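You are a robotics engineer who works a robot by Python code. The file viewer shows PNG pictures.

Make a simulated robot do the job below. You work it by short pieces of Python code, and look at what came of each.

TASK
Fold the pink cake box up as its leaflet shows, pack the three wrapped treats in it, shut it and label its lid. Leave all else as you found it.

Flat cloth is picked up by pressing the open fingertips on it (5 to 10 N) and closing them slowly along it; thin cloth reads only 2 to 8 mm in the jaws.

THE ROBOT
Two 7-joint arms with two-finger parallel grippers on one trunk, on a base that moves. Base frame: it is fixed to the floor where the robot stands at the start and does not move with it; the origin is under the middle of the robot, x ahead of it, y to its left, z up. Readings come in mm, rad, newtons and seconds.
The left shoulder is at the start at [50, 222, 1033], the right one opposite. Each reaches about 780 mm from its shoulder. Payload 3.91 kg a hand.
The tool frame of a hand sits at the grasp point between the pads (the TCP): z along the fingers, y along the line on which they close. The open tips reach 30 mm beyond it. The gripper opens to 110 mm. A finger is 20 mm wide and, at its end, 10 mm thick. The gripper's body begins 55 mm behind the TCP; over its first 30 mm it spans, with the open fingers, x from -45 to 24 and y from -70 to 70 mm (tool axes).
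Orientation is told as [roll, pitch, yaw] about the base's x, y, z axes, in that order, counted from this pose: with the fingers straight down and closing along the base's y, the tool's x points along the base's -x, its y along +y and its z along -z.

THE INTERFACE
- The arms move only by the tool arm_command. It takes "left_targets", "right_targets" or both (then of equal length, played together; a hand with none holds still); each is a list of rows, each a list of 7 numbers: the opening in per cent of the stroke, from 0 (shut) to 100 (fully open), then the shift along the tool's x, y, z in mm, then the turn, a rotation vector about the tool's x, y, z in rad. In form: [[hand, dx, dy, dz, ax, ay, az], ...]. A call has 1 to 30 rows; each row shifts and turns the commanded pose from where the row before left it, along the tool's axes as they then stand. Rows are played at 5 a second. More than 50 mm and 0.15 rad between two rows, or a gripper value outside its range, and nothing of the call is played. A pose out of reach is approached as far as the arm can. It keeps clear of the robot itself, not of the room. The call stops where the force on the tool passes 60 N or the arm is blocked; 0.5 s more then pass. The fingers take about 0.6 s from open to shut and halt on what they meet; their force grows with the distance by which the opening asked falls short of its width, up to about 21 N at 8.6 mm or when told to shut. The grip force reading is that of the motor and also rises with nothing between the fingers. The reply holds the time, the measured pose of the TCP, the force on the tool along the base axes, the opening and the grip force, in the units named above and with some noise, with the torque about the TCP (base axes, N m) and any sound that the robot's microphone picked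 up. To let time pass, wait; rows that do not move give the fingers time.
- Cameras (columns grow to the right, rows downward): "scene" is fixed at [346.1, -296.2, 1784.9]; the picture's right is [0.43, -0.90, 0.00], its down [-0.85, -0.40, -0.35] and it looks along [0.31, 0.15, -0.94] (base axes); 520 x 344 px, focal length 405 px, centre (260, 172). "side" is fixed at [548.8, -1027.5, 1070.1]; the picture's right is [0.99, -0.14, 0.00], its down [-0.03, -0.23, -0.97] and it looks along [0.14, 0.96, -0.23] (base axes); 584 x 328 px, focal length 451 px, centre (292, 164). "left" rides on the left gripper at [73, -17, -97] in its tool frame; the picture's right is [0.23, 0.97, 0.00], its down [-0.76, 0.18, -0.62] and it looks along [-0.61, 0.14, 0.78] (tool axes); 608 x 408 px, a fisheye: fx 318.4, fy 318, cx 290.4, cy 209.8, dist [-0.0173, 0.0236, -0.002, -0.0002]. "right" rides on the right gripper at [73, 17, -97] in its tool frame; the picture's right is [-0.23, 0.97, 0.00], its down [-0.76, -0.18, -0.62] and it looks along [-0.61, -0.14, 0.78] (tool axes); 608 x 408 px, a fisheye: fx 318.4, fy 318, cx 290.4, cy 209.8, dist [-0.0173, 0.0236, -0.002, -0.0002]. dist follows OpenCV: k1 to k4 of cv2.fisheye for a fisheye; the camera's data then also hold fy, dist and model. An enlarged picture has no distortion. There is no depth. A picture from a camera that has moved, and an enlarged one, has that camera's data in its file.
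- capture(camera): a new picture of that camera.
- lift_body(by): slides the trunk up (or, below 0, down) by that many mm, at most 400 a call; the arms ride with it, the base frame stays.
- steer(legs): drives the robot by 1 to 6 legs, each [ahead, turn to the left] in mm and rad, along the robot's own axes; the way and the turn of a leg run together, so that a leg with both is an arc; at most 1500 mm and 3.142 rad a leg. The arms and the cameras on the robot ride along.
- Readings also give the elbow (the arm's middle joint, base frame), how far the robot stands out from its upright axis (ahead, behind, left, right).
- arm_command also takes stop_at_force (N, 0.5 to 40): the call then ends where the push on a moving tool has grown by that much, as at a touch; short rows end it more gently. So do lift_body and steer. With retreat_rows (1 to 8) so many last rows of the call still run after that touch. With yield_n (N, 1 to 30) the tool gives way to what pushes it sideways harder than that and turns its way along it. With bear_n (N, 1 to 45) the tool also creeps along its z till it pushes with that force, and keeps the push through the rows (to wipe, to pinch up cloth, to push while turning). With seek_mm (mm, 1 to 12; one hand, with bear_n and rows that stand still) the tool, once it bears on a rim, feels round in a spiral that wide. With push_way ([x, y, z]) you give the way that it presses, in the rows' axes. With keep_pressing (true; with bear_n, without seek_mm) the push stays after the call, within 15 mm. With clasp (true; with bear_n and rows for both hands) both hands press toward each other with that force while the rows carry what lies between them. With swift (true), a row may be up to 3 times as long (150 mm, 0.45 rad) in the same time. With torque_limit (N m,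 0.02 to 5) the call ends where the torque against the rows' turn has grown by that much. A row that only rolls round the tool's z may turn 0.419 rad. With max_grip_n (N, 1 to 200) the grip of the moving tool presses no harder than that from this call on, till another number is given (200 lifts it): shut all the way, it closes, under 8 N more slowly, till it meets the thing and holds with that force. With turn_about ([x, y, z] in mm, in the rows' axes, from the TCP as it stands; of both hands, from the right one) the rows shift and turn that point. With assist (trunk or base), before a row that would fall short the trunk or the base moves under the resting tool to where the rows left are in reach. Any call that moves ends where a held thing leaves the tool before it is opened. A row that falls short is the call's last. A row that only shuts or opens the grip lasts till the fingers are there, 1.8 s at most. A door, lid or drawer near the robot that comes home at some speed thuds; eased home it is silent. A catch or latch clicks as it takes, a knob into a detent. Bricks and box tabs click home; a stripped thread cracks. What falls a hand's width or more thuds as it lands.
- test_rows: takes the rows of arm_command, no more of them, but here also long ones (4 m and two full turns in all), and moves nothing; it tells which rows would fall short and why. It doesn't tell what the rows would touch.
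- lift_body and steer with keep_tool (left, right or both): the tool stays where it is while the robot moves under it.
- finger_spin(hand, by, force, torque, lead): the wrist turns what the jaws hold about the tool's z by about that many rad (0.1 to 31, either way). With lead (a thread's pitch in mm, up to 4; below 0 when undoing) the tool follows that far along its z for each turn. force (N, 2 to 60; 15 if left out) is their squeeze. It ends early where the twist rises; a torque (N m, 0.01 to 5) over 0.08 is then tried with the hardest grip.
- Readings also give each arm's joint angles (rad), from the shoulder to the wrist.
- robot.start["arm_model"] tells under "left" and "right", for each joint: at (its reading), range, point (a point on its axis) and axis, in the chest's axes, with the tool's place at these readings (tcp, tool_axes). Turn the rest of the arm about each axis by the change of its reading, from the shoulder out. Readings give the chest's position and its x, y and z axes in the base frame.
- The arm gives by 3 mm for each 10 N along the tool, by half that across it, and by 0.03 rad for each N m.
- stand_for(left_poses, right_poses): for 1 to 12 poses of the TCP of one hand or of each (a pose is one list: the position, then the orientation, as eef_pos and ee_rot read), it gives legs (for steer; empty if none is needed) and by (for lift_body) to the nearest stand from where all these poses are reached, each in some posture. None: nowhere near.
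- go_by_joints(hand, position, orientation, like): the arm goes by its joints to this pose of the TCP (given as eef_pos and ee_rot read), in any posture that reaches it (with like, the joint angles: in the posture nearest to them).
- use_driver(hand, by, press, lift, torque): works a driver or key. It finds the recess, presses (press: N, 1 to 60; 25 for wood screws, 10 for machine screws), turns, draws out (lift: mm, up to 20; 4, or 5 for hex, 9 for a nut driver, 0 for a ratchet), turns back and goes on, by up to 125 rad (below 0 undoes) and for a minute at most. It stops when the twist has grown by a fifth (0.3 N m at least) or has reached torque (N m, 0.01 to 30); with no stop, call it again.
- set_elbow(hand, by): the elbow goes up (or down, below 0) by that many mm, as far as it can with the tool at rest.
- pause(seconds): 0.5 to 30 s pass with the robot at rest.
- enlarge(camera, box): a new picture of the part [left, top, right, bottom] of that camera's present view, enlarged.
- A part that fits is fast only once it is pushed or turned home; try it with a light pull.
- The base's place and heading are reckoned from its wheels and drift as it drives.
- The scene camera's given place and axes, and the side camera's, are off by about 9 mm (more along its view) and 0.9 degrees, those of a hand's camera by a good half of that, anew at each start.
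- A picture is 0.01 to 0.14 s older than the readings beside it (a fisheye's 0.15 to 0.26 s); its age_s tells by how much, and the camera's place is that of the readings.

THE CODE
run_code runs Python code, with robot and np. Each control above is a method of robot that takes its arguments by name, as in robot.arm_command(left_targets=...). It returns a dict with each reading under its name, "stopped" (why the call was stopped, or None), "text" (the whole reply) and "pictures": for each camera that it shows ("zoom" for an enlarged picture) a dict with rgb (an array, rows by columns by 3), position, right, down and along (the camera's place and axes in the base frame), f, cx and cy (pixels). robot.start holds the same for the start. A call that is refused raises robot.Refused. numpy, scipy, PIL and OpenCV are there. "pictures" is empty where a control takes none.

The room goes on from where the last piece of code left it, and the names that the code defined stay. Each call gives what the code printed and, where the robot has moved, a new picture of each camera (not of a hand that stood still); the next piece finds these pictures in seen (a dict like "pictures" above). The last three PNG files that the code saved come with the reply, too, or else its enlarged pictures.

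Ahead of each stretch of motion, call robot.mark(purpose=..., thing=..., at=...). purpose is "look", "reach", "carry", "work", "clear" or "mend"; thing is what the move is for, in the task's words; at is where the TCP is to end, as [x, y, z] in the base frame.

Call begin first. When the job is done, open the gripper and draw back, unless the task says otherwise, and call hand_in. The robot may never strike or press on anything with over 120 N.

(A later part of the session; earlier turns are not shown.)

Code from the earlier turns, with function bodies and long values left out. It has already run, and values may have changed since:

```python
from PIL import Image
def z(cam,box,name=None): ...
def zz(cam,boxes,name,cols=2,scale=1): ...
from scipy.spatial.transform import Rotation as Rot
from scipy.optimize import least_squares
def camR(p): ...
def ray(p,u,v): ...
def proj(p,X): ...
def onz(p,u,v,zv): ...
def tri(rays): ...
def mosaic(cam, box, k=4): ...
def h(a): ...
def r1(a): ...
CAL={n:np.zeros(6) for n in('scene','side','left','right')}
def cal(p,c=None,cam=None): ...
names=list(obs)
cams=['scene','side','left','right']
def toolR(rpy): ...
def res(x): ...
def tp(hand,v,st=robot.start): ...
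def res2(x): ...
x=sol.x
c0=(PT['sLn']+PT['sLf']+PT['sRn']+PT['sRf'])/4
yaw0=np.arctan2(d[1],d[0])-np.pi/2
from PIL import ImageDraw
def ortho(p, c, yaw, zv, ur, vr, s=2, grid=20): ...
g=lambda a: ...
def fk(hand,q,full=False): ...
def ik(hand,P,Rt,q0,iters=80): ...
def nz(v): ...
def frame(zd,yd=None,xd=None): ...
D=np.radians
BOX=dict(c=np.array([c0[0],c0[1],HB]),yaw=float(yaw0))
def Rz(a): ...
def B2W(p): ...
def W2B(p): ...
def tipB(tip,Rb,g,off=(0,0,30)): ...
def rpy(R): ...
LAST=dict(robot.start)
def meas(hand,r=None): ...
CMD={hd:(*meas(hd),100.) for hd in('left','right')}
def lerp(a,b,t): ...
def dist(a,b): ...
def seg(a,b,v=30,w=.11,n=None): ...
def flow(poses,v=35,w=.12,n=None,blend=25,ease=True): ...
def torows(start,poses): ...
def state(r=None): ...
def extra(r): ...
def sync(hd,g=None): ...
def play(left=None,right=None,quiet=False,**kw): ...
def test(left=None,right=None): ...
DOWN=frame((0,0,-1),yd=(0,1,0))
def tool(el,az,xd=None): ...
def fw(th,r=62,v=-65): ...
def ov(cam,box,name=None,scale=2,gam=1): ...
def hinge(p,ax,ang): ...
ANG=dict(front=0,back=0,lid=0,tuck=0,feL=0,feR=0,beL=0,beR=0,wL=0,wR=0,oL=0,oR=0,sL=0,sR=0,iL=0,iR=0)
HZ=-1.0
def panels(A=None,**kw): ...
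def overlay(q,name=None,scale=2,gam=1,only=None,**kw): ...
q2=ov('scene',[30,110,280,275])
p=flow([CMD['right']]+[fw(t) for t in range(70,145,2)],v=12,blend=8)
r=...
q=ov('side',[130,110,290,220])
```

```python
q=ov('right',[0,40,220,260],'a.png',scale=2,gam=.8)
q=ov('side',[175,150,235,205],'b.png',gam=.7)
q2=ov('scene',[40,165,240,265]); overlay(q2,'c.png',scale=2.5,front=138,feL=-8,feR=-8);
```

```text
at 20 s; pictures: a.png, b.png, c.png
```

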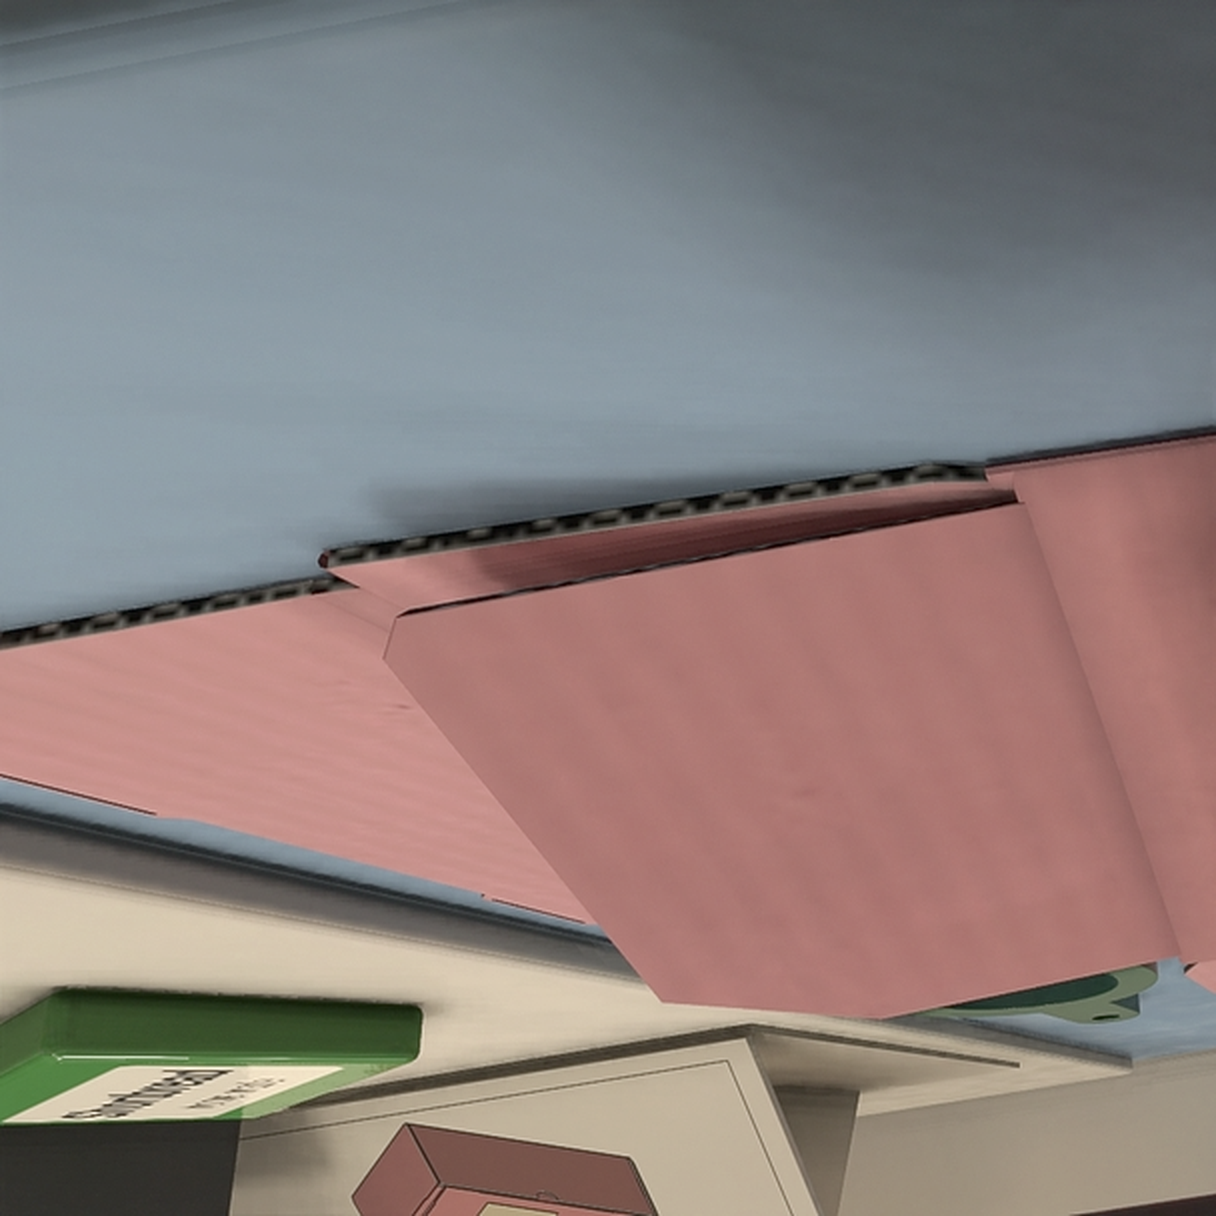

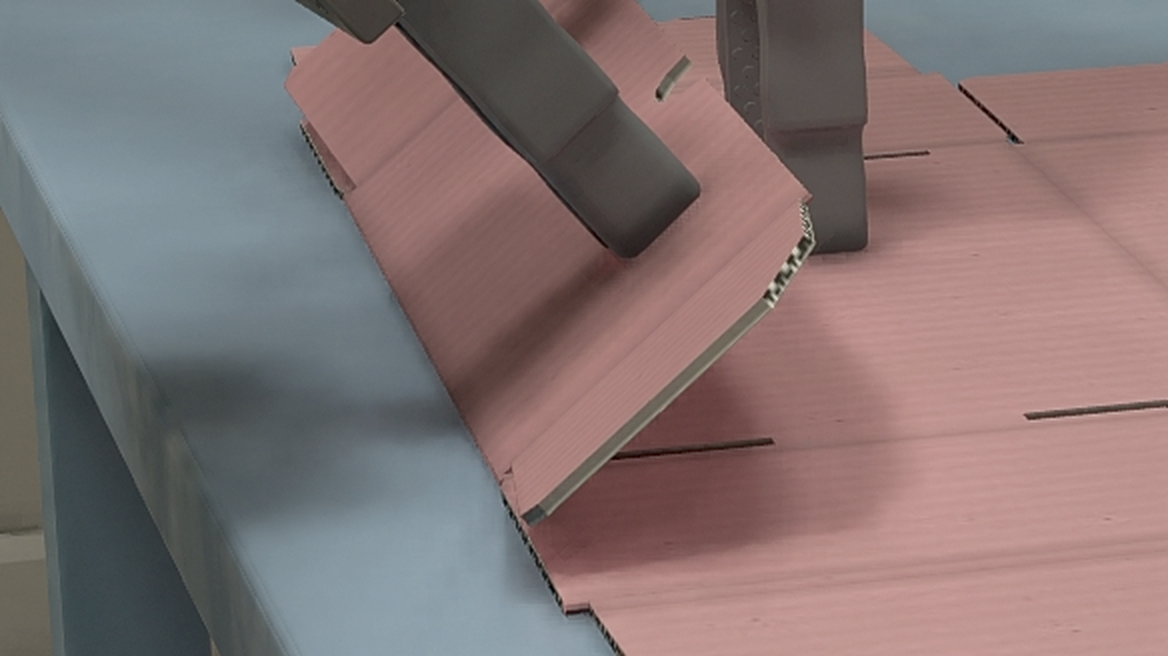

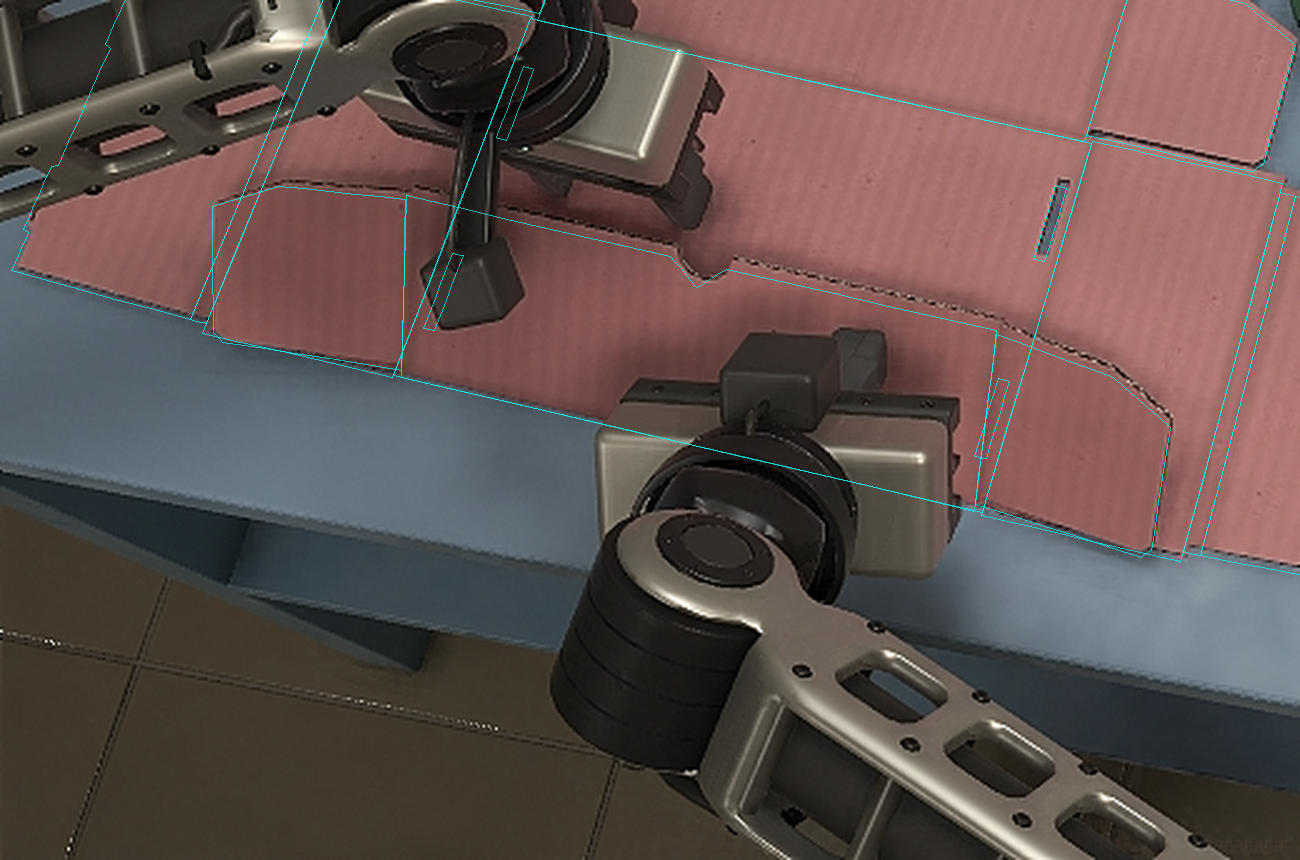

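```python
robot.mark(purpose='clear',thing='front wall of the pink cake box',at=[float(v) for v in fw(66)[0]])
p=flow([CMD['right']]+[fw(t) for t in range(140,65,-2)],v=16,blend=8)
r=play(right=p+[p[-1]]*3)
BOX['yaw']=yaw0+D(1.9); BOX['c'][:2]=c0+np.array([3,0])
q=ov('side',[130,110,290,220]); overlay(q,'a.png',front=80)
q2=ov('scene',[30,110,280,275]); overlay(q2,'b.png',scale=2.5,front=80);
```

```text
left_mean force: [0.57, 0.27, 13.14] | right_mean force: [-0.38, -0.52, -0.09] | right joints allow a turn about the tool's z of: [5.585, -2.094]
left tipB [15.5 52.5  0.5] F_B [-0.3 -0.5 13.8] T [0.12, 0.07, 0.11] gap 43.5 gf 0.0 off cmd [ 1.4 -1.7  0.5] 0.007 q [1.398, 0.415, -1.388, 1.243, 1.382, -1.621, 0.979]
right tipB [-109.4  -68.2   50.3] F_B [0.5 0.3 0.1] T [-0.03, -0.01, 0.0] gap 0.0 gf 16.3 off cmd [ 0.5 -1.7  0.8] 0.004 q [1.494, 0.506, -1.607, 2.161, -2.318, 1.381, -1.777]
at 22 s; pictures: scene, right, side, a.png, b.png
```

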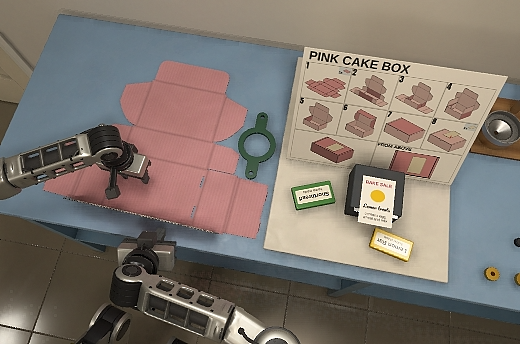

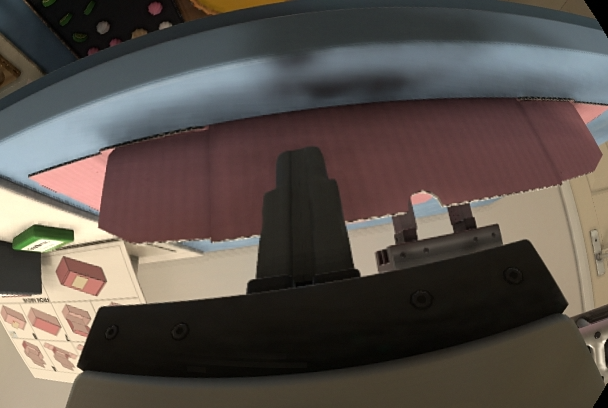

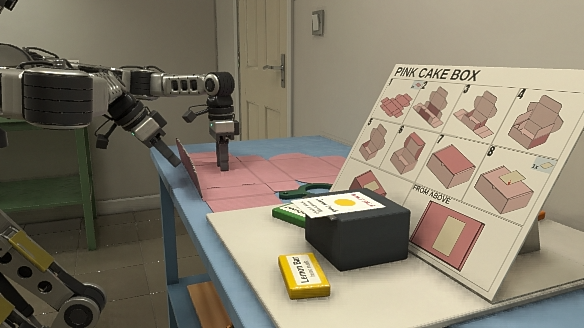

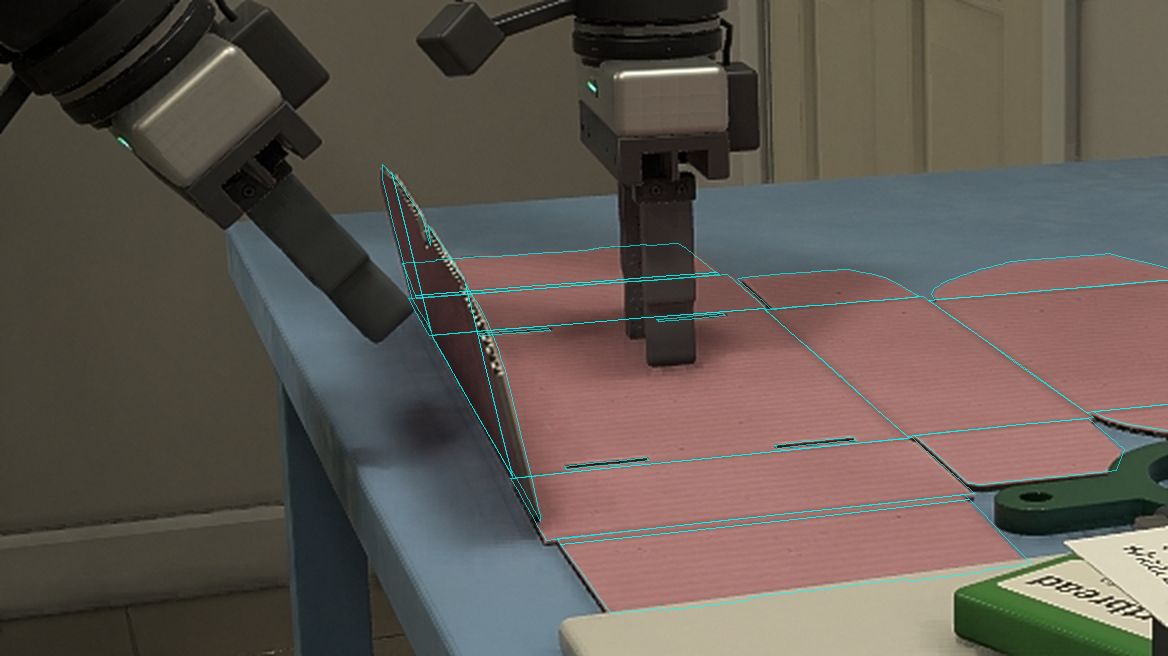

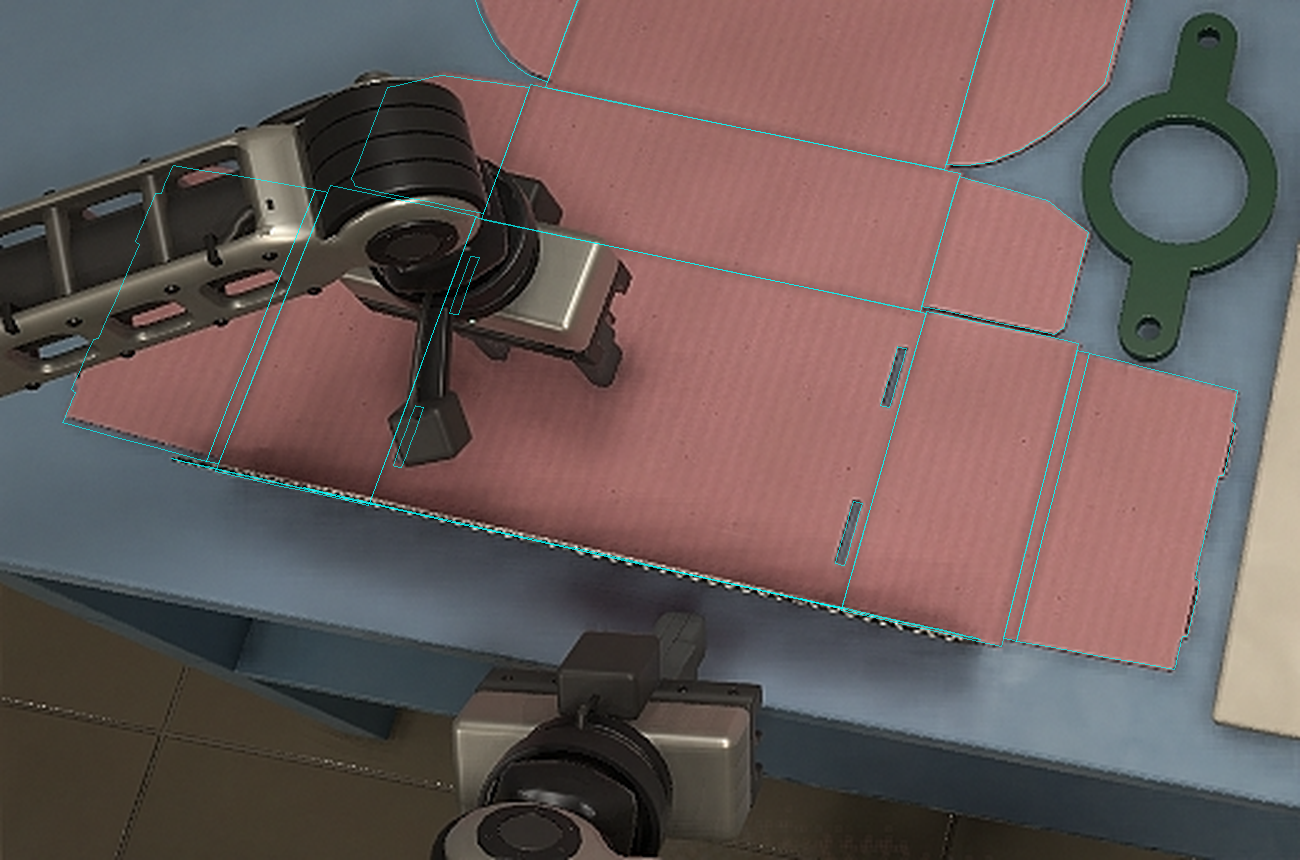

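```python
qa=ov('side',[175,130,235,205])
r=robot.pause(seconds=15); LAST.update(r); extra(r)
qb=ov('side',[175,130,235,205])
a=overlay(qa,front=80);b=overlay(qb,front=80)
Image.fromarray(np.hstack([np.array(a)[:,250:850],np.array(b)[:,250:850]])).save('a.png')
```

```text
left_mean force: [0.37, 0.13, 13.22] | right_mean force: [0.0, 0.07, -0.01]
at 37 s; pictures: scene, side, a.png
```

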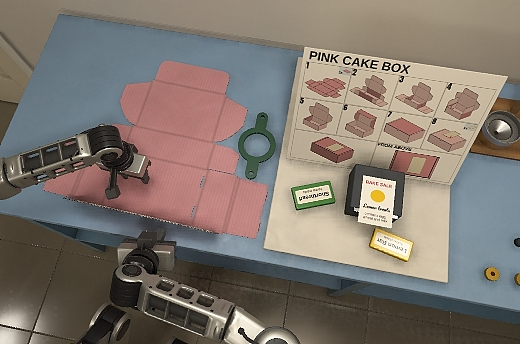

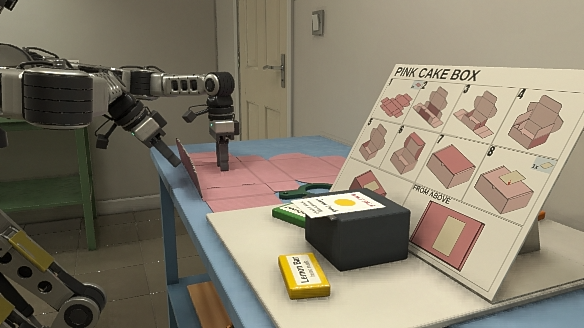

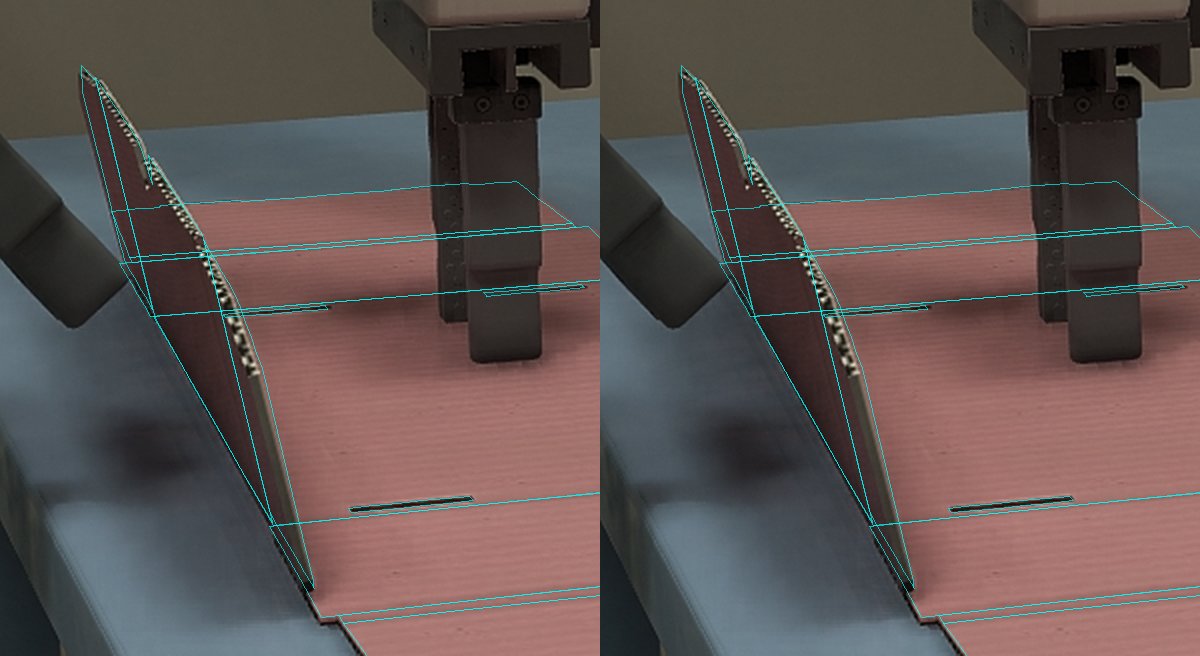

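```python
ANG['front']=80
robot.mark(purpose='clear',thing='pink cake box',at=[float(v) for v in CMD['left'][0]+[0,0,115]])
r=robot.lift_body(by=115); LAST.update(r); extra(r); sync('left'); sync('right'); state()
robot.mark(purpose='reach',thing='back wall of the pink cake box',at=[float(v) for v in B2W((100,160,145))])
r=robot.steer(legs=[[90,0.2]]); LAST.update(r); print(r['text']); sync('left'); sync('right'); state()
```

```text
left tipB [ 12.9  54.6 106.2] F_B [-0.4 -0.  -0.2] T [0.01, 0.0, -0.02] gap 44.0 gf 0.1 off cmd [0. 0. 0.] 0.0 q [1.389, 0.421, -1.393, 1.248, 1.381, -1.616, 0.979]
right tipB [-110.4  -66.5  162.9] F_B [ 0.3 -0.1  0.2] T [0.01, 0.02, -0.01] gap 0.0 gf 16.5 off cmd [0. 0. 0.] 0.0 q [1.491, 0.508, -1.599, 2.159, -2.313, 1.384, -1.784]
t: 40.4
left_eef_pos: [591.4, 250.0, 920.6]
left_ee_rot: [-0.001, 0.002, 0.381]
left_contact_force: [-0.6, 0.5, 0.4]
left_ft_torque: [-0.06, 0.0, -0.02]
left_finger_gap: 44.0
left_grasp_force: 0.0
left_joint angles: [1.389, 0.421, -1.393, 1.246, 1.381, -1.616, 0.977]
left_elbow: [343.1, 395.2, 1099.7]
right_eef_pos: [509.8, 78.8, 970.6]
right_ee_rot: [0.001, -0.666, 0.584]
right_contact_force: [0.4, -0.3, 0.8]
right_ft_torque: [0.02, -0.01, 0.03]
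right_finger_gap: 0.0
right_grasp_force: 16.1
right_joint angles: [1.492, 0.511, -1.599, 2.162, -2.313, 1.379, -1.792]
right_elbow: [473.4, -265.1, 1127.4]
trunk travel left (down, up): [-390.0, 92.0]
robot x, y, heading: [93.3, 10.7, 0.213]
stands out: [588.0, 293.0, 394.0, 406.0]
chest position: [90.3, 9.8, 1148.5]
chest axes: [[0.9782, 0.2077, -0.0004], [-0.2077, 0.9782, -0.0001], [0.0004, 0.0002, 1.0]]
left tipB [ 88.7 160.  108.6] F_B [-0.5  0.6  0.4] T [-0.06, 0.0, -0.02] gap 44.0 gf 0.0 off cmd [0. 0. 0.] 0.0 q [1.389, 0.421, -1.393, 1.246, 1.381, -1.616, 0.977]
right tipB [ -8.7  15.9 165. ] F_B [ 0.3 -0.4  0.8] T [0.02, -0.01, 0.03] gap 0.0 gf 16.1 off cmd [0. 0. 0.] 0.0 q [1.492, 0.511, -1.599, 2.162, -2.313, 1.379, -1.792]
at 40 s; pictures: scene, right, left, side
```

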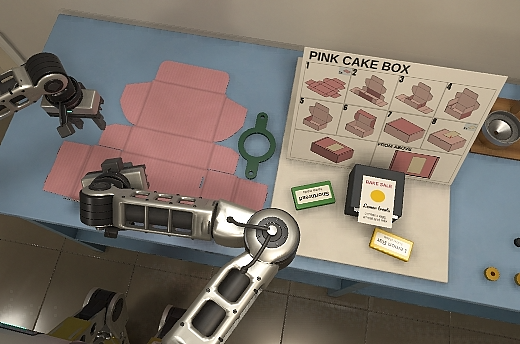

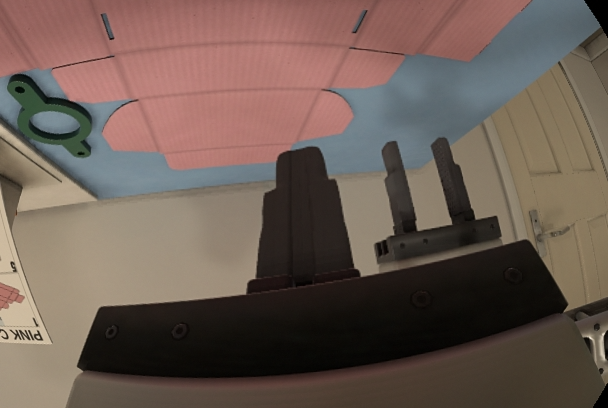

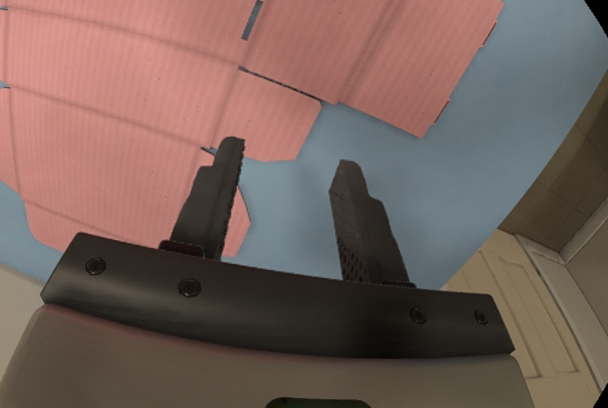

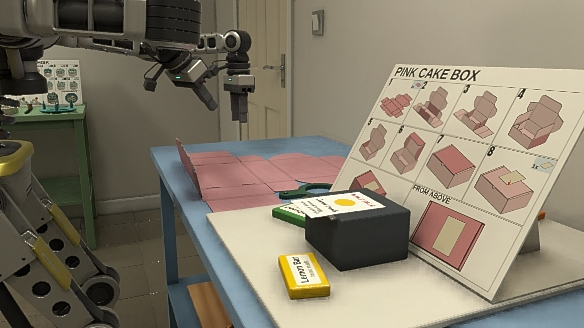

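```python
qL=ov('left',[170,0,500,220]); overlay(qL,'a.png')
qR=ov('right',[20,0,440,180]); overlay(qR,'b.png')
qS=ov('scene',[30,50,280,240]); overlay(qS,'c.png',scale=2.5);
```

```text
at 40 s; pictures: a.png, b.png, c.png
```

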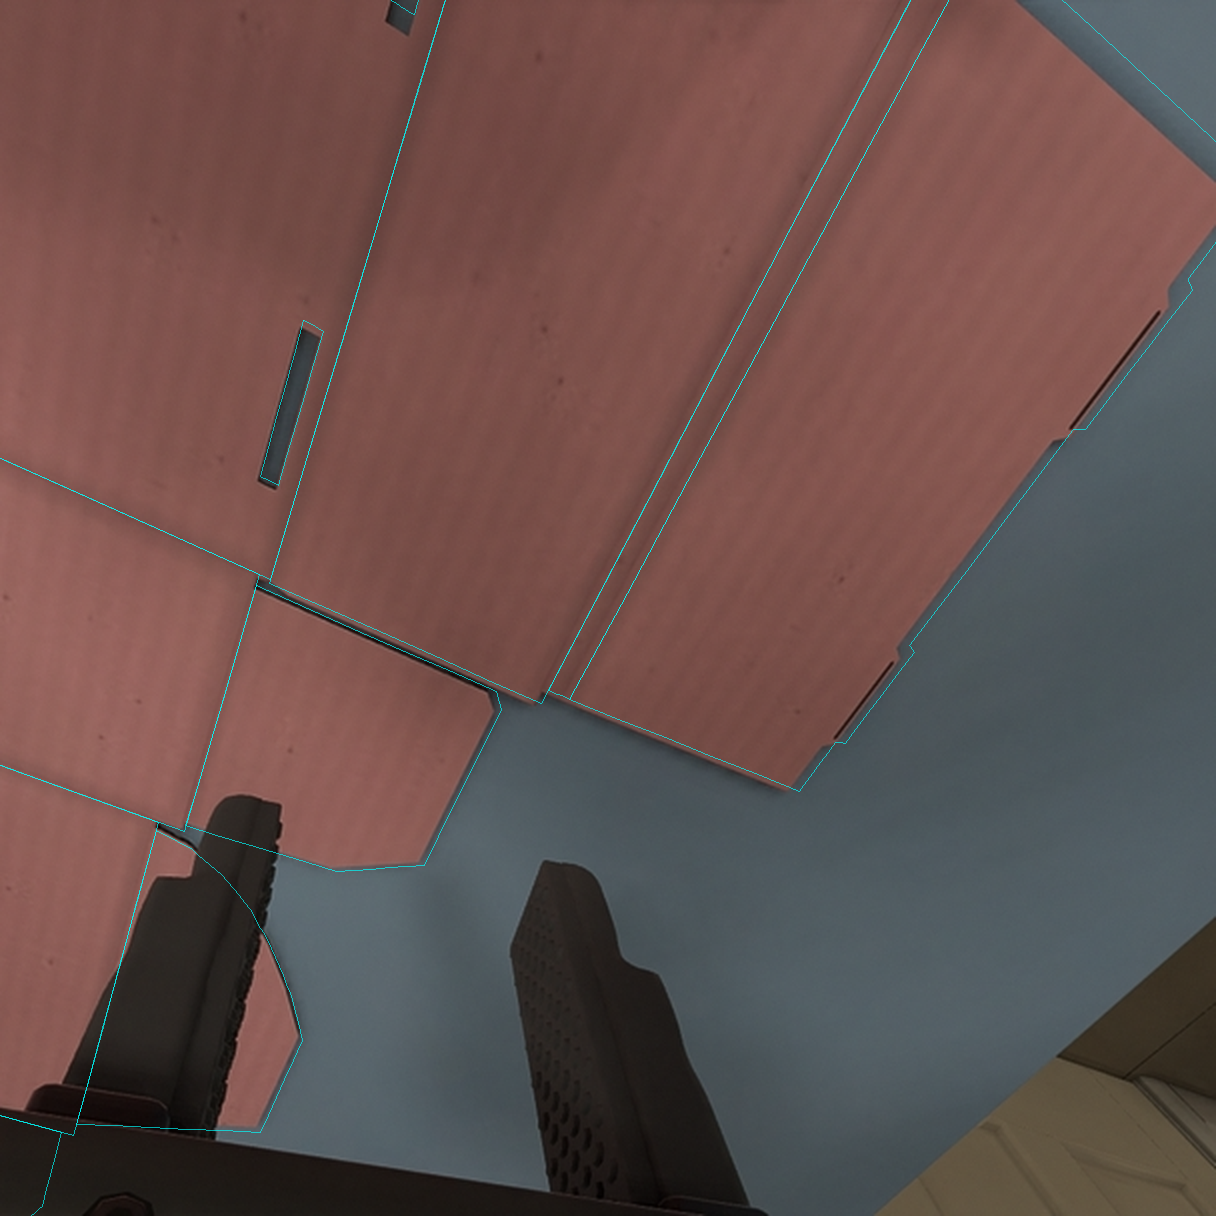

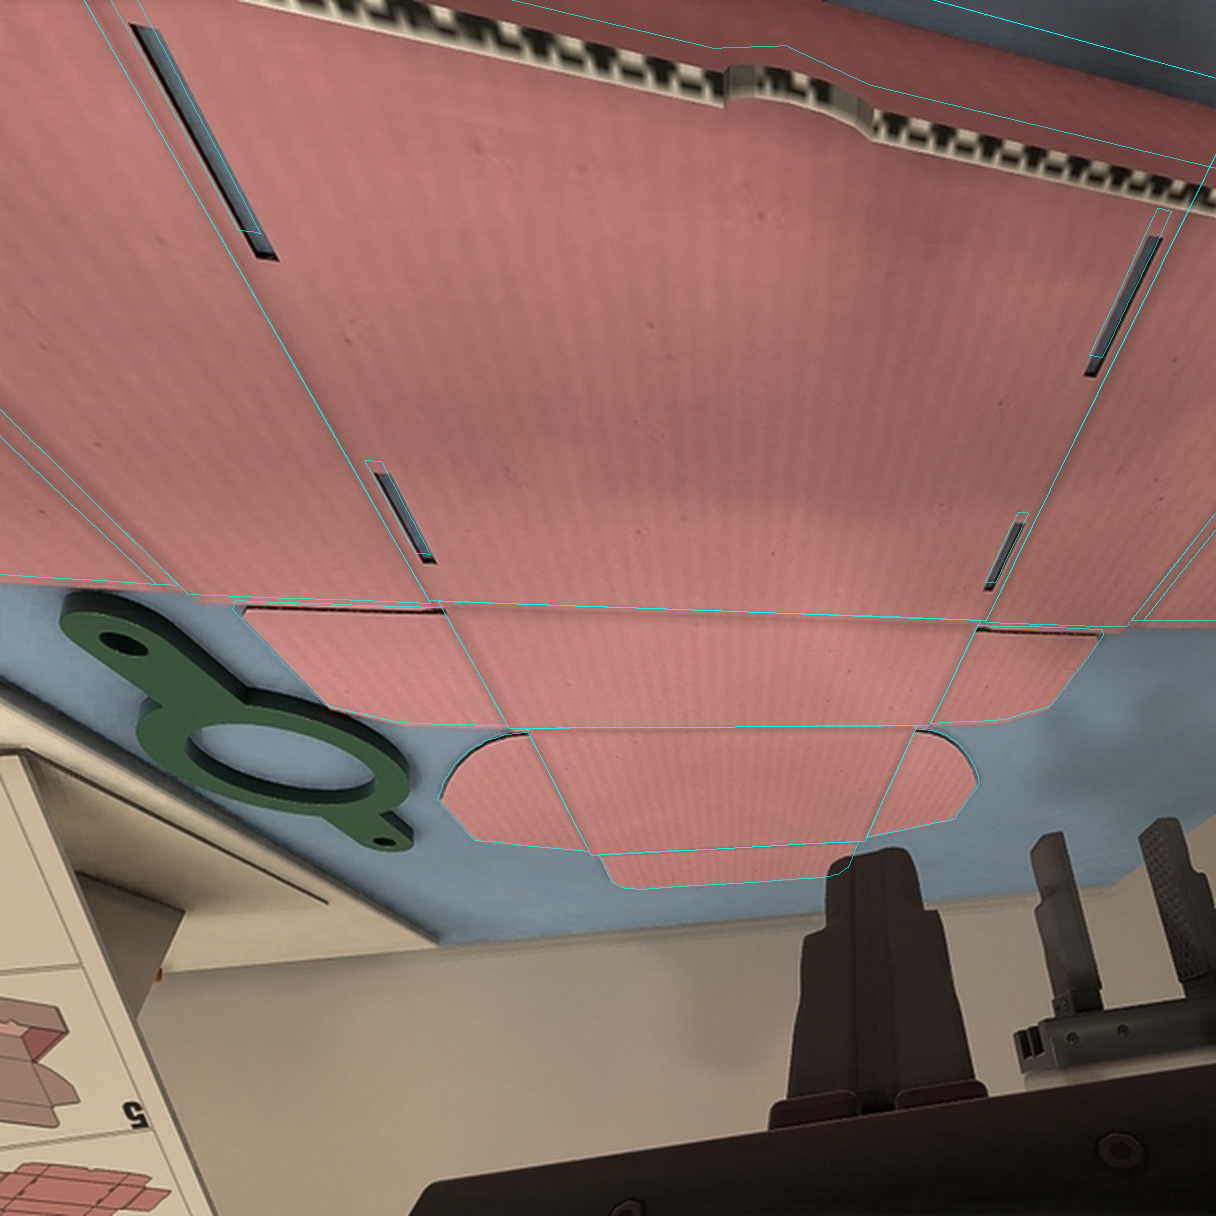

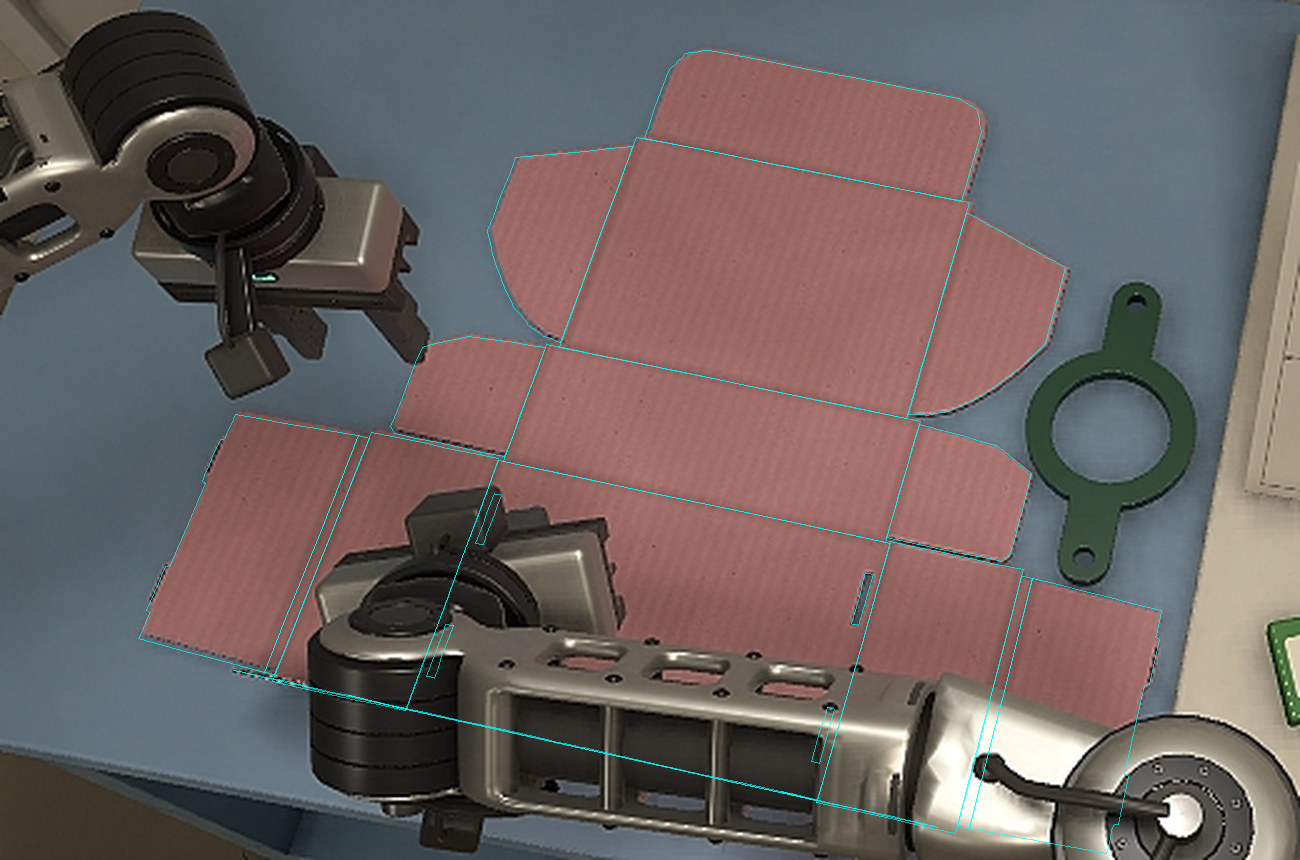

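```python
def raw(q): return q.get('raw',q)
def ov(cam,box,name=None,scale=2,gam=1):
    q=z(cam,box); q['cam']=cam; a=q['rgb'] if gam==1 else (255*(q['rgb']/255.)**gam).astype(np.uint8)
    if name: Image.fromarray(a).resize((int(a.shape[1]*scale),int(a.shape[0]*scale)),Image.LANCZOS).save(name)
    c=cal(q); c['raw']=q; return c
qL=ov('left',[170,0,500,220]); qR=ov('right',[20,0,440,180])
oL=[((302,328),(25,109.5)),((321,337),(25,114)),((277,489),(56.5,114)),((258,482),(56.5,109.5)),((386,22),(-25,109.5)),((408,35),(-25,114)),((494,712),(84,187.5)),((420,862),(137,187.5)),((336,871),(150,163)),((785,792),(71,279.5)),((533,704),(78,197)),((296,1040),(221,176)),((255,1130),(274,176))]
oR=[((130,24),(-56.5,-114)),((157,29),(-56.5,-109.5)),((257,258),(-25,-114)),((279,262),(-25,-109.5)),((374,473),(25,-114)),((389,474),(25,-109.5)),((424,563),(56.5,-114)),((436,564),(56.5,-109.5)),((1149,236),(-56.5,109.5)),((1163,239),(-56.5,114)),((1085,375),(-25,109.5)),((1095,378),(-25,114)),((1015,523),(25,109.5)),((1025,524),(25,114)),((984,590),(56.5,109.5)),((992,591),(56.5,114)),((441,801),(221,-176)),((477,841),(274,-176)),((978,785),(221,176)),((954,820),(274,176)),((327,707),(137,-187.5)),((1050,707),(137,187.5))]
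def res3(y):
    x_=y[:len(x)]; s,bx,by,bw=y[len(x):len(x)+4]; wob=y[len(x)+4:]
    r=list(res2(x_)); C={n:x_[6*i:6*i+6] for i,n in enumerate(cams)}
    r.append((x_[24]-782)/.7)
    P=dict(zip(names,x_[25:].reshape(-1,2)))
    r.append((np.linalg.norm(P['iLf']-P['iRf'])-559*s)/.7); r.append((np.linalg.norm(P['sLn']-P['sRn'])-223.5*s)/.4)
    for k,(q,o) in enumerate(((qL,oL),(qR,oR))):
        qq=cal(q['raw'],C[q['cam']]+np.r_[0,0,0,wob[3*k:3*k+3]])
        for uv,m in o:
            X=np.r_[[bx,by]+Rz(bw)[:2,:2]@(s*np.array(m)),x_[24]]
            r+=list((proj(qq,X)-(np.array(uv)/2-.5))/1.2)
    return np.r_[r,wob/.002]
y0=np.r_[x,1,BOX['c'][:2],BOX['yaw'],np.zeros(6)]
sol=least_squares(res3,y0,x_scale='jac',loss='soft_l1'); y=sol.x
print(y[:24].reshape(4,6),y[24],y[len(x):],BOX); print(np.round(res3(y)[-85:],1))
```

```text
[[ 3.831  1.544 19.77   0.002  0.009  0.013]
 [ 1.837 -0.468 -6.478 -0.003  0.008  0.002]
 [ 0.841  0.815 -2.137  0.007  0.001 -0.   ]
 [-5.551 -3.599  2.084 -0.009  0.001  0.008]] 781.5176228220381 [  0.994 540.496  76.664   0.204  -0.009   0.     -0.001   0.002   0.     -0.001] {'c': array([536.983,  75.287, 782.   ]), 'yaw': np.float64(0.20445580456392337)}
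[ 0.3 -0.3 -0.2 -0.1  0.1 -1.4 -0.7  0.3  0.6 -1.   0.9 -0.9  1.4 -0.8  0.9 -0.3  0.3  0.2 -2.3  0.3 -1.7  0.3  0.6 -0.5  1.5 -1.6  0.3  1.6  0.8  0.7  1.3
  1.2 -0.8  0.7 -0.6 -0.  -0.5  0.9 -0.  -0.3 -1.1 -0.1 -1.5  0.6  0.4  1.1  0.5 -0.   0.1  0.7 -0.  -0.5 -0.6 -0.4 -0.7 -0.7 -0.5  0.3 -1.1 -0.5  0.2 -0.4
  0.1 -0.5  0.3 -0.1  0.1  0.2  0.5  0.   0.5 -0.4  0.4 -0.8  0.5  1.7  1.  -0.8  1.2 -4.4  0.1 -0.5  0.9  0.1 -0.3]
at 40 s; pictures: 143_zoom.png, 144_zoom.png
```

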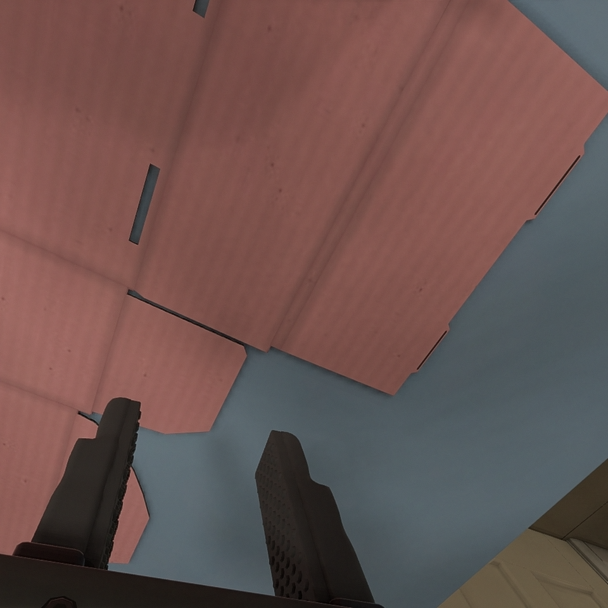

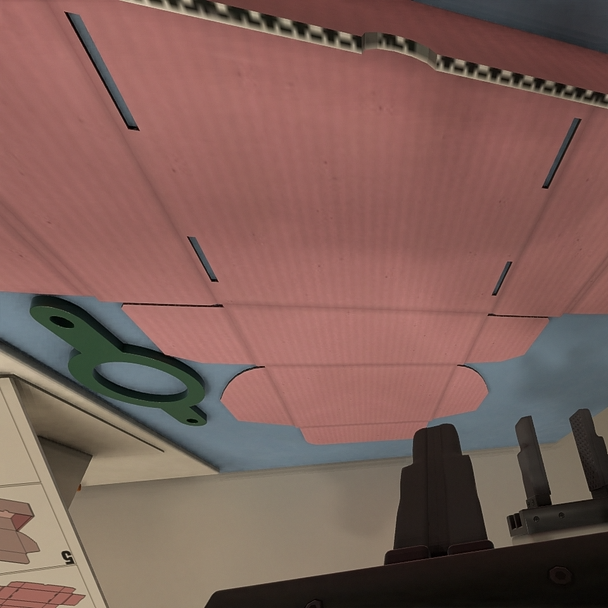

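```python
x=y[:len(x)].copy()
for i,n in enumerate(cams): CAL[n]=x[6*i:6*i+6].copy()
BOX['c']=np.array([540.5,76.7,781.8]); BOX['yaw']=0.204; SC=0.995
ODO=np.array([3.,2.,0.])   # dx, dy, dyaw (about the box) from the floor's frame to the wheels' frame
OC=np.array([540.,76.,0.])
def cal(p,c=None,cam=None):
    cam=cam or p['cam']; odo=c is None and cam in('scene','side')
    c=CAL[cam] if c is None else c
    R=camR(p); q=dict(p); R2=R@Rot.from_rotvec(c[3:]).as_matrix(); pos=np.array(p['position'])+R@c[:3]
    if odo: Z=Rz(ODO[2]); pos=OC+Z@(pos-OC)+[ODO[0],ODO[1],0]; R2=Z@R2
    q['position']=pos; q['right'],q['down'],q['along']=R2.T
    return q
_panels=panels
def panels(A=None,**kw):
    Pn,T=_panels(A,**kw); return {k:v*SC for k,v in Pn.items()},T
def boxpts(xr,yr,zr,st=6):
    g=[np.linspace(a,b,max(2,int(abs(b-a)/st)+1)) for a,b in(xr,yr,zr)]
    G=np.stack(np.meshgrid(*g,indexing='ij'),-1); m=np.zeros(G.shape[:3],bool); m[[0,-1]]=True;m[:,[0,-1]]=True;m[:,:,[0,-1]]=True
    return G[m]
def sph(c,r,n=120):
    i=np.arange(n)+.5;ph=np.arccos(1-2*i/n);th=np.pi*(1+5**.5)*i
    return np.array(c)+r*np.c_[np.cos(th)*np.sin(ph),np.sin(th)*np.sin(ph),np.cos(ph)]
def cyl(r,z0,z1): return np.array([[r*np.cos(a),r*np.sin(a),zz_] for a in np.linspace(0,2*np.pi,24,endpoint=False) for zz_ in np.linspace(z0,z1,6)])
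def handpts(hand,g):
    h2=g*.55; sy_=-17 if hand=='left' else 17
    Pt={}
    for s,n in((1,'f+'),(-1,'f-')): Pt[n]=np.vstack([boxpts((-10,10),(s*h2,s*(h2+10)),(8,30),4),boxpts((-10,10),(s*h2,s*(h2+16)),(-55,8),5)])
    Pt['body']=np.vstack([boxpts((-24,24),(-66,66),(-105,-55),8),boxpts((-45,-24),(-20,20),(-100,-58),8)])
    Pt['wrist']=np.vstack([cyl(40,-150,-105),sph((0,0,-190),52,200)])
    Pt['cam']=np.vstack([sph((78,sy_,-104),20),np.linspace((78,sy_,-104),(40,0,-150),8)])
    return Pt
def pdist(X,pl):
    o=pl[0];n=np.zeros(3)
    for a,b in zip(pl,np.roll(pl,-1,0)): n+=np.cross(a-o,b-o)
    n=nz(n);e1=nz(pl[1]-o);e2=np.cross(n,e1)
    q=np.c_[(X-o)@e1,(X-o)@e2];pp=np.c_[(pl-o)@e1,(pl-o)@e2];dn=np.abs((X-o)@n)
    ins=np.zeros(len(X),bool);de=np.full(len(X),1e9)
    for a,b in zip(pp,np.roll(pp,-1,0)):
        t=np.clip((q-a)@(b-a)/((b-a)@(b-a)),0,1);de=np.minimum(de,np.linalg.norm(q-a-t[:,None]*(b-a),axis=1))
        ins^=((a[1]>q[:,1])!=(b[1]>q[:,1]))&(q[:,0]<(b[0]-a[0])*(q[:,1]-a[1])/(b[1]-a[1]+1e-12)+a[0])
    return np.where(ins,dn,np.hypot(dn,de))
def handB(hand,pose): return {k:W2B(v@pose[1].T+pose[0]) for k,v in handpts(hand,pose[2]).items()}
from scipy.spatial import cKDTree
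def clear(hand,pose,lim=12,other=None,skip=(),**ang):
    Pn=panels(**ang)[0];out=[]
    H=handB(hand,pose)
    for k,X in H.items():
        if X[:,2].min()+2.3<lim: out.append(f"{k}/table {X[:,2].min()+2.3:.0f}")
        for n,pl in Pn.items():
            if n.startswith('slot') or n in skip or np.abs(pl[:,2]).max()<2.5: continue
            d=pdist(X,pl).min()-1.1
            if d<lim: out.append(f"{k}/{n} {d:.0f}")
    if other is not None:
        O=np.vstack(list(handB('left' if hand=='right' else 'right',other).values())); d=cKDTree(O).query(np.vstack(list(H.values())))[0].min()
        if d<35: out.append(f"other hand {d:.0f}")
    return ', '.join(out)
def earpose(al,be,ga,g,d=28,r=48,s=1):
    "hand round a back ear (s=1 left): wall angle, ear angle, lean of the tool in the ear's plane"
    a,b,c=D(al),D(be),D(ga); er=np.array([np.cos(a),0,np.sin(a)]);en=np.array([-np.sin(a),0,np.cos(a)]);ev=np.array([0,s,0.])
    ed=np.cos(b)*ev+np.sin(b)*en; n=-np.sin(b)*ev+np.cos(b)*en
    tip=np.array([76.6,s*114.9,-1])+r*er+d*ed
    return tipB(tip,frame(-np.cos(c)*ed-np.sin(c)*er,yd=-s*n),g)
def sched(al): return np.interp(al,[0,30,90,140],[50,38,0,-15]),np.interp(al,[0,80,140],[0,38,38])
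HOLD=tipB((5,15,0),DOWN,100); HOLD2=tipB((0,-245,0),tool(90,65),75)
for al in range(0,141,14):
    be,ga=sched(al); ps=earpose(al,be,ga,2.5)
    print(al,clear('left',ps,other=HOLD if al<90 else HOLD2,back=al,beL=be,skip=('beL',)),'| R:',clear('right',HOLD if al<90 else HOLD2,back=al,lid=al/25))
for be in range(0,141,20): print('ear',be,clear('left',earpose(86,be,38,0),other=HOLD2,back=86,beL=be,skip=('beL',)))
RS=frame((0,-np.sin(D(2.2)),-np.cos(D(2.2))),yd=(0,1,0))
SCO=tipB((123,191,3),RS,82,(0,45.1,30))
print(clear('left',SCO,other=HOLD))
test([SCO]+[earpose(al,*sched(al),2.5) for al in range(0,141,14)]+[earpose(110,-5,38,0)]+[earpose(86,be,38,0) for be in range(0,141,20)],[HOLD,tipB((5,15,100),DOWN,100),tipB((0,-245,100),tool(90,65),75),HOLD2])
```

```text
0  | R: f+/table 2, f-/table 2
14  | R: f+/table 2, f-/table 2
28  | R: f+/table 2, f-/table 2
42  | R: f+/table 2, f-/table 2
56  | R: f+/table 2, f-/table 2
70  | R: f+/table 2, f-/table 2
84 body/wL 10 | R: f+/table 2, f-/table 2
98 body/wL 10 | R: f+/table 2, f-/table 2
112 body/wL 11 | R: f+/table 2, f-/table 2
126 body/wL 11 | R: f+/table 2, f-/table 2
140  | R: f+/table 2, f-/table 2
ear 0 body/wL 11
ear 20 
ear 40 
ear 60 cam/feL 1
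ear 80 cam/front 0, cam/feL -1
ear 100 cam/front 0
ear 120 cam/front 2
ear 140 f-/back 5, body/lid -0
f+/table 5, f-/table 9
left 21 left hand would fall short: row 20, 21 (row 20: the arm would meet the other arm; short by 15.0 mm and 0.297 rad; the last pose is in reach with the trunk moved by 50.0 mm; with assist the robot looks for a place from which the rows are in reach)
right 4 right hand would fall short: row 3, 4 (row 3: joint 7 at its end (1 is at the shoulder); short by 71.0 mm and 0.314 rad; another posture of the arm reaches the last pose; with assist the robot looks for a place from which the rows are in reach)
at 40 s; pictures: scene, side
```

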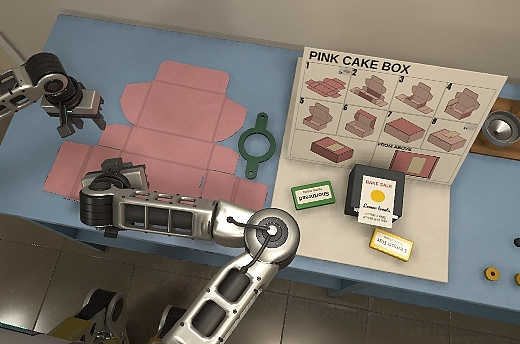

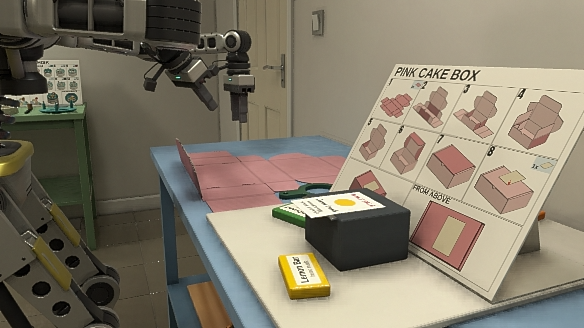

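```python
robot.mark(purpose='reach',thing='back left ear (left hand) and floor (right hand) of the pink cake box',at=[float(v) for v in SCO[0]])
Lp=flow([CMD['left'],tipB((123,195,35),RS,82,(0,45.1,30)),tipB((123,192,4),RS,82,(0,45.1,30))],n=9)
Rp=flow([CMD['right'],tipB((5,15,60),DOWN,100),tipB((5,15,6),DOWN,100)],n=9)
r=play(Lp,Rp)
robot.mark(purpose='work',thing='hold the pink cake box down',at=[float(v) for v in HOLD[0]])
r=play(right=[CMD['right']]*5,bear_n=22,keep_pressing=True)
def pt(hand,off): P,R=meas(hand); return W2B(P+R@np.array(off,float))
print(pt('left',(0,45.1,30)),pt('left',(0,-45.1,30)))
qL=ov('left',[250,60,480,260]); overlay(qL,'a.png')
```

```text
left joints allow a turn about the tool's z of: [3.491, -2.443] | right joints allow a turn about the tool's z of: [5.411, -1.047]
left tipB [123.3 147.1   4.3] F_B [-0.8  0.2 -0.1] T [-0.01, 0.03, 0.0] gap 90.3 gf 0.1 off cmd [ 0.4 -0.  -1.4] 0.007 q [1.246, 0.216, -1.414, 0.803, 1.312, -1.396, 0.574]
right tipB [ 3.7 13.8  6.9] F_B [-0.8  0.4 -0.3] T [-0.02, -0.02, -0.01] gap 109.9 gf 0.1 off cmd [-1.4 -1.2  0.9] 0.005 q [1.274, 0.225, -1.62, 1.379, -1.84, 1.401, -1.957]
left_mean force: [0.15, -0.03, 0.24] | right_mean force: [-1.94, -2.76, 13.15] | right joints allow a turn about the tool's z of: [5.411, -1.047]
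left tipB [121.7 146.4   6. ] F_B [-0.1  0.6  0.2] T [-0.02, 0.02, 0.01] gap 90.3 gf 0.0 off cmd [-1.3 -0.7  0.3] 0.005 q [1.246, 0.216, -1.414, 0.801, 1.311, -1.395, 0.572]
right tipB [ 4.  13.6  1.7] F_B [-3.7 -4.9 23.8] T [-0.18, 0.21, -0.04] gap 109.9 gf 0.2 off cmd [0. 0. 0.] 0.0 q [1.264, 0.216, -1.625, 1.358, -1.845, 1.393, -1.965]
[121.749 191.459   4.484] [121.743 101.311   7.55 ]
at 45 s; pictures: scene, right, left, side, a.png
```

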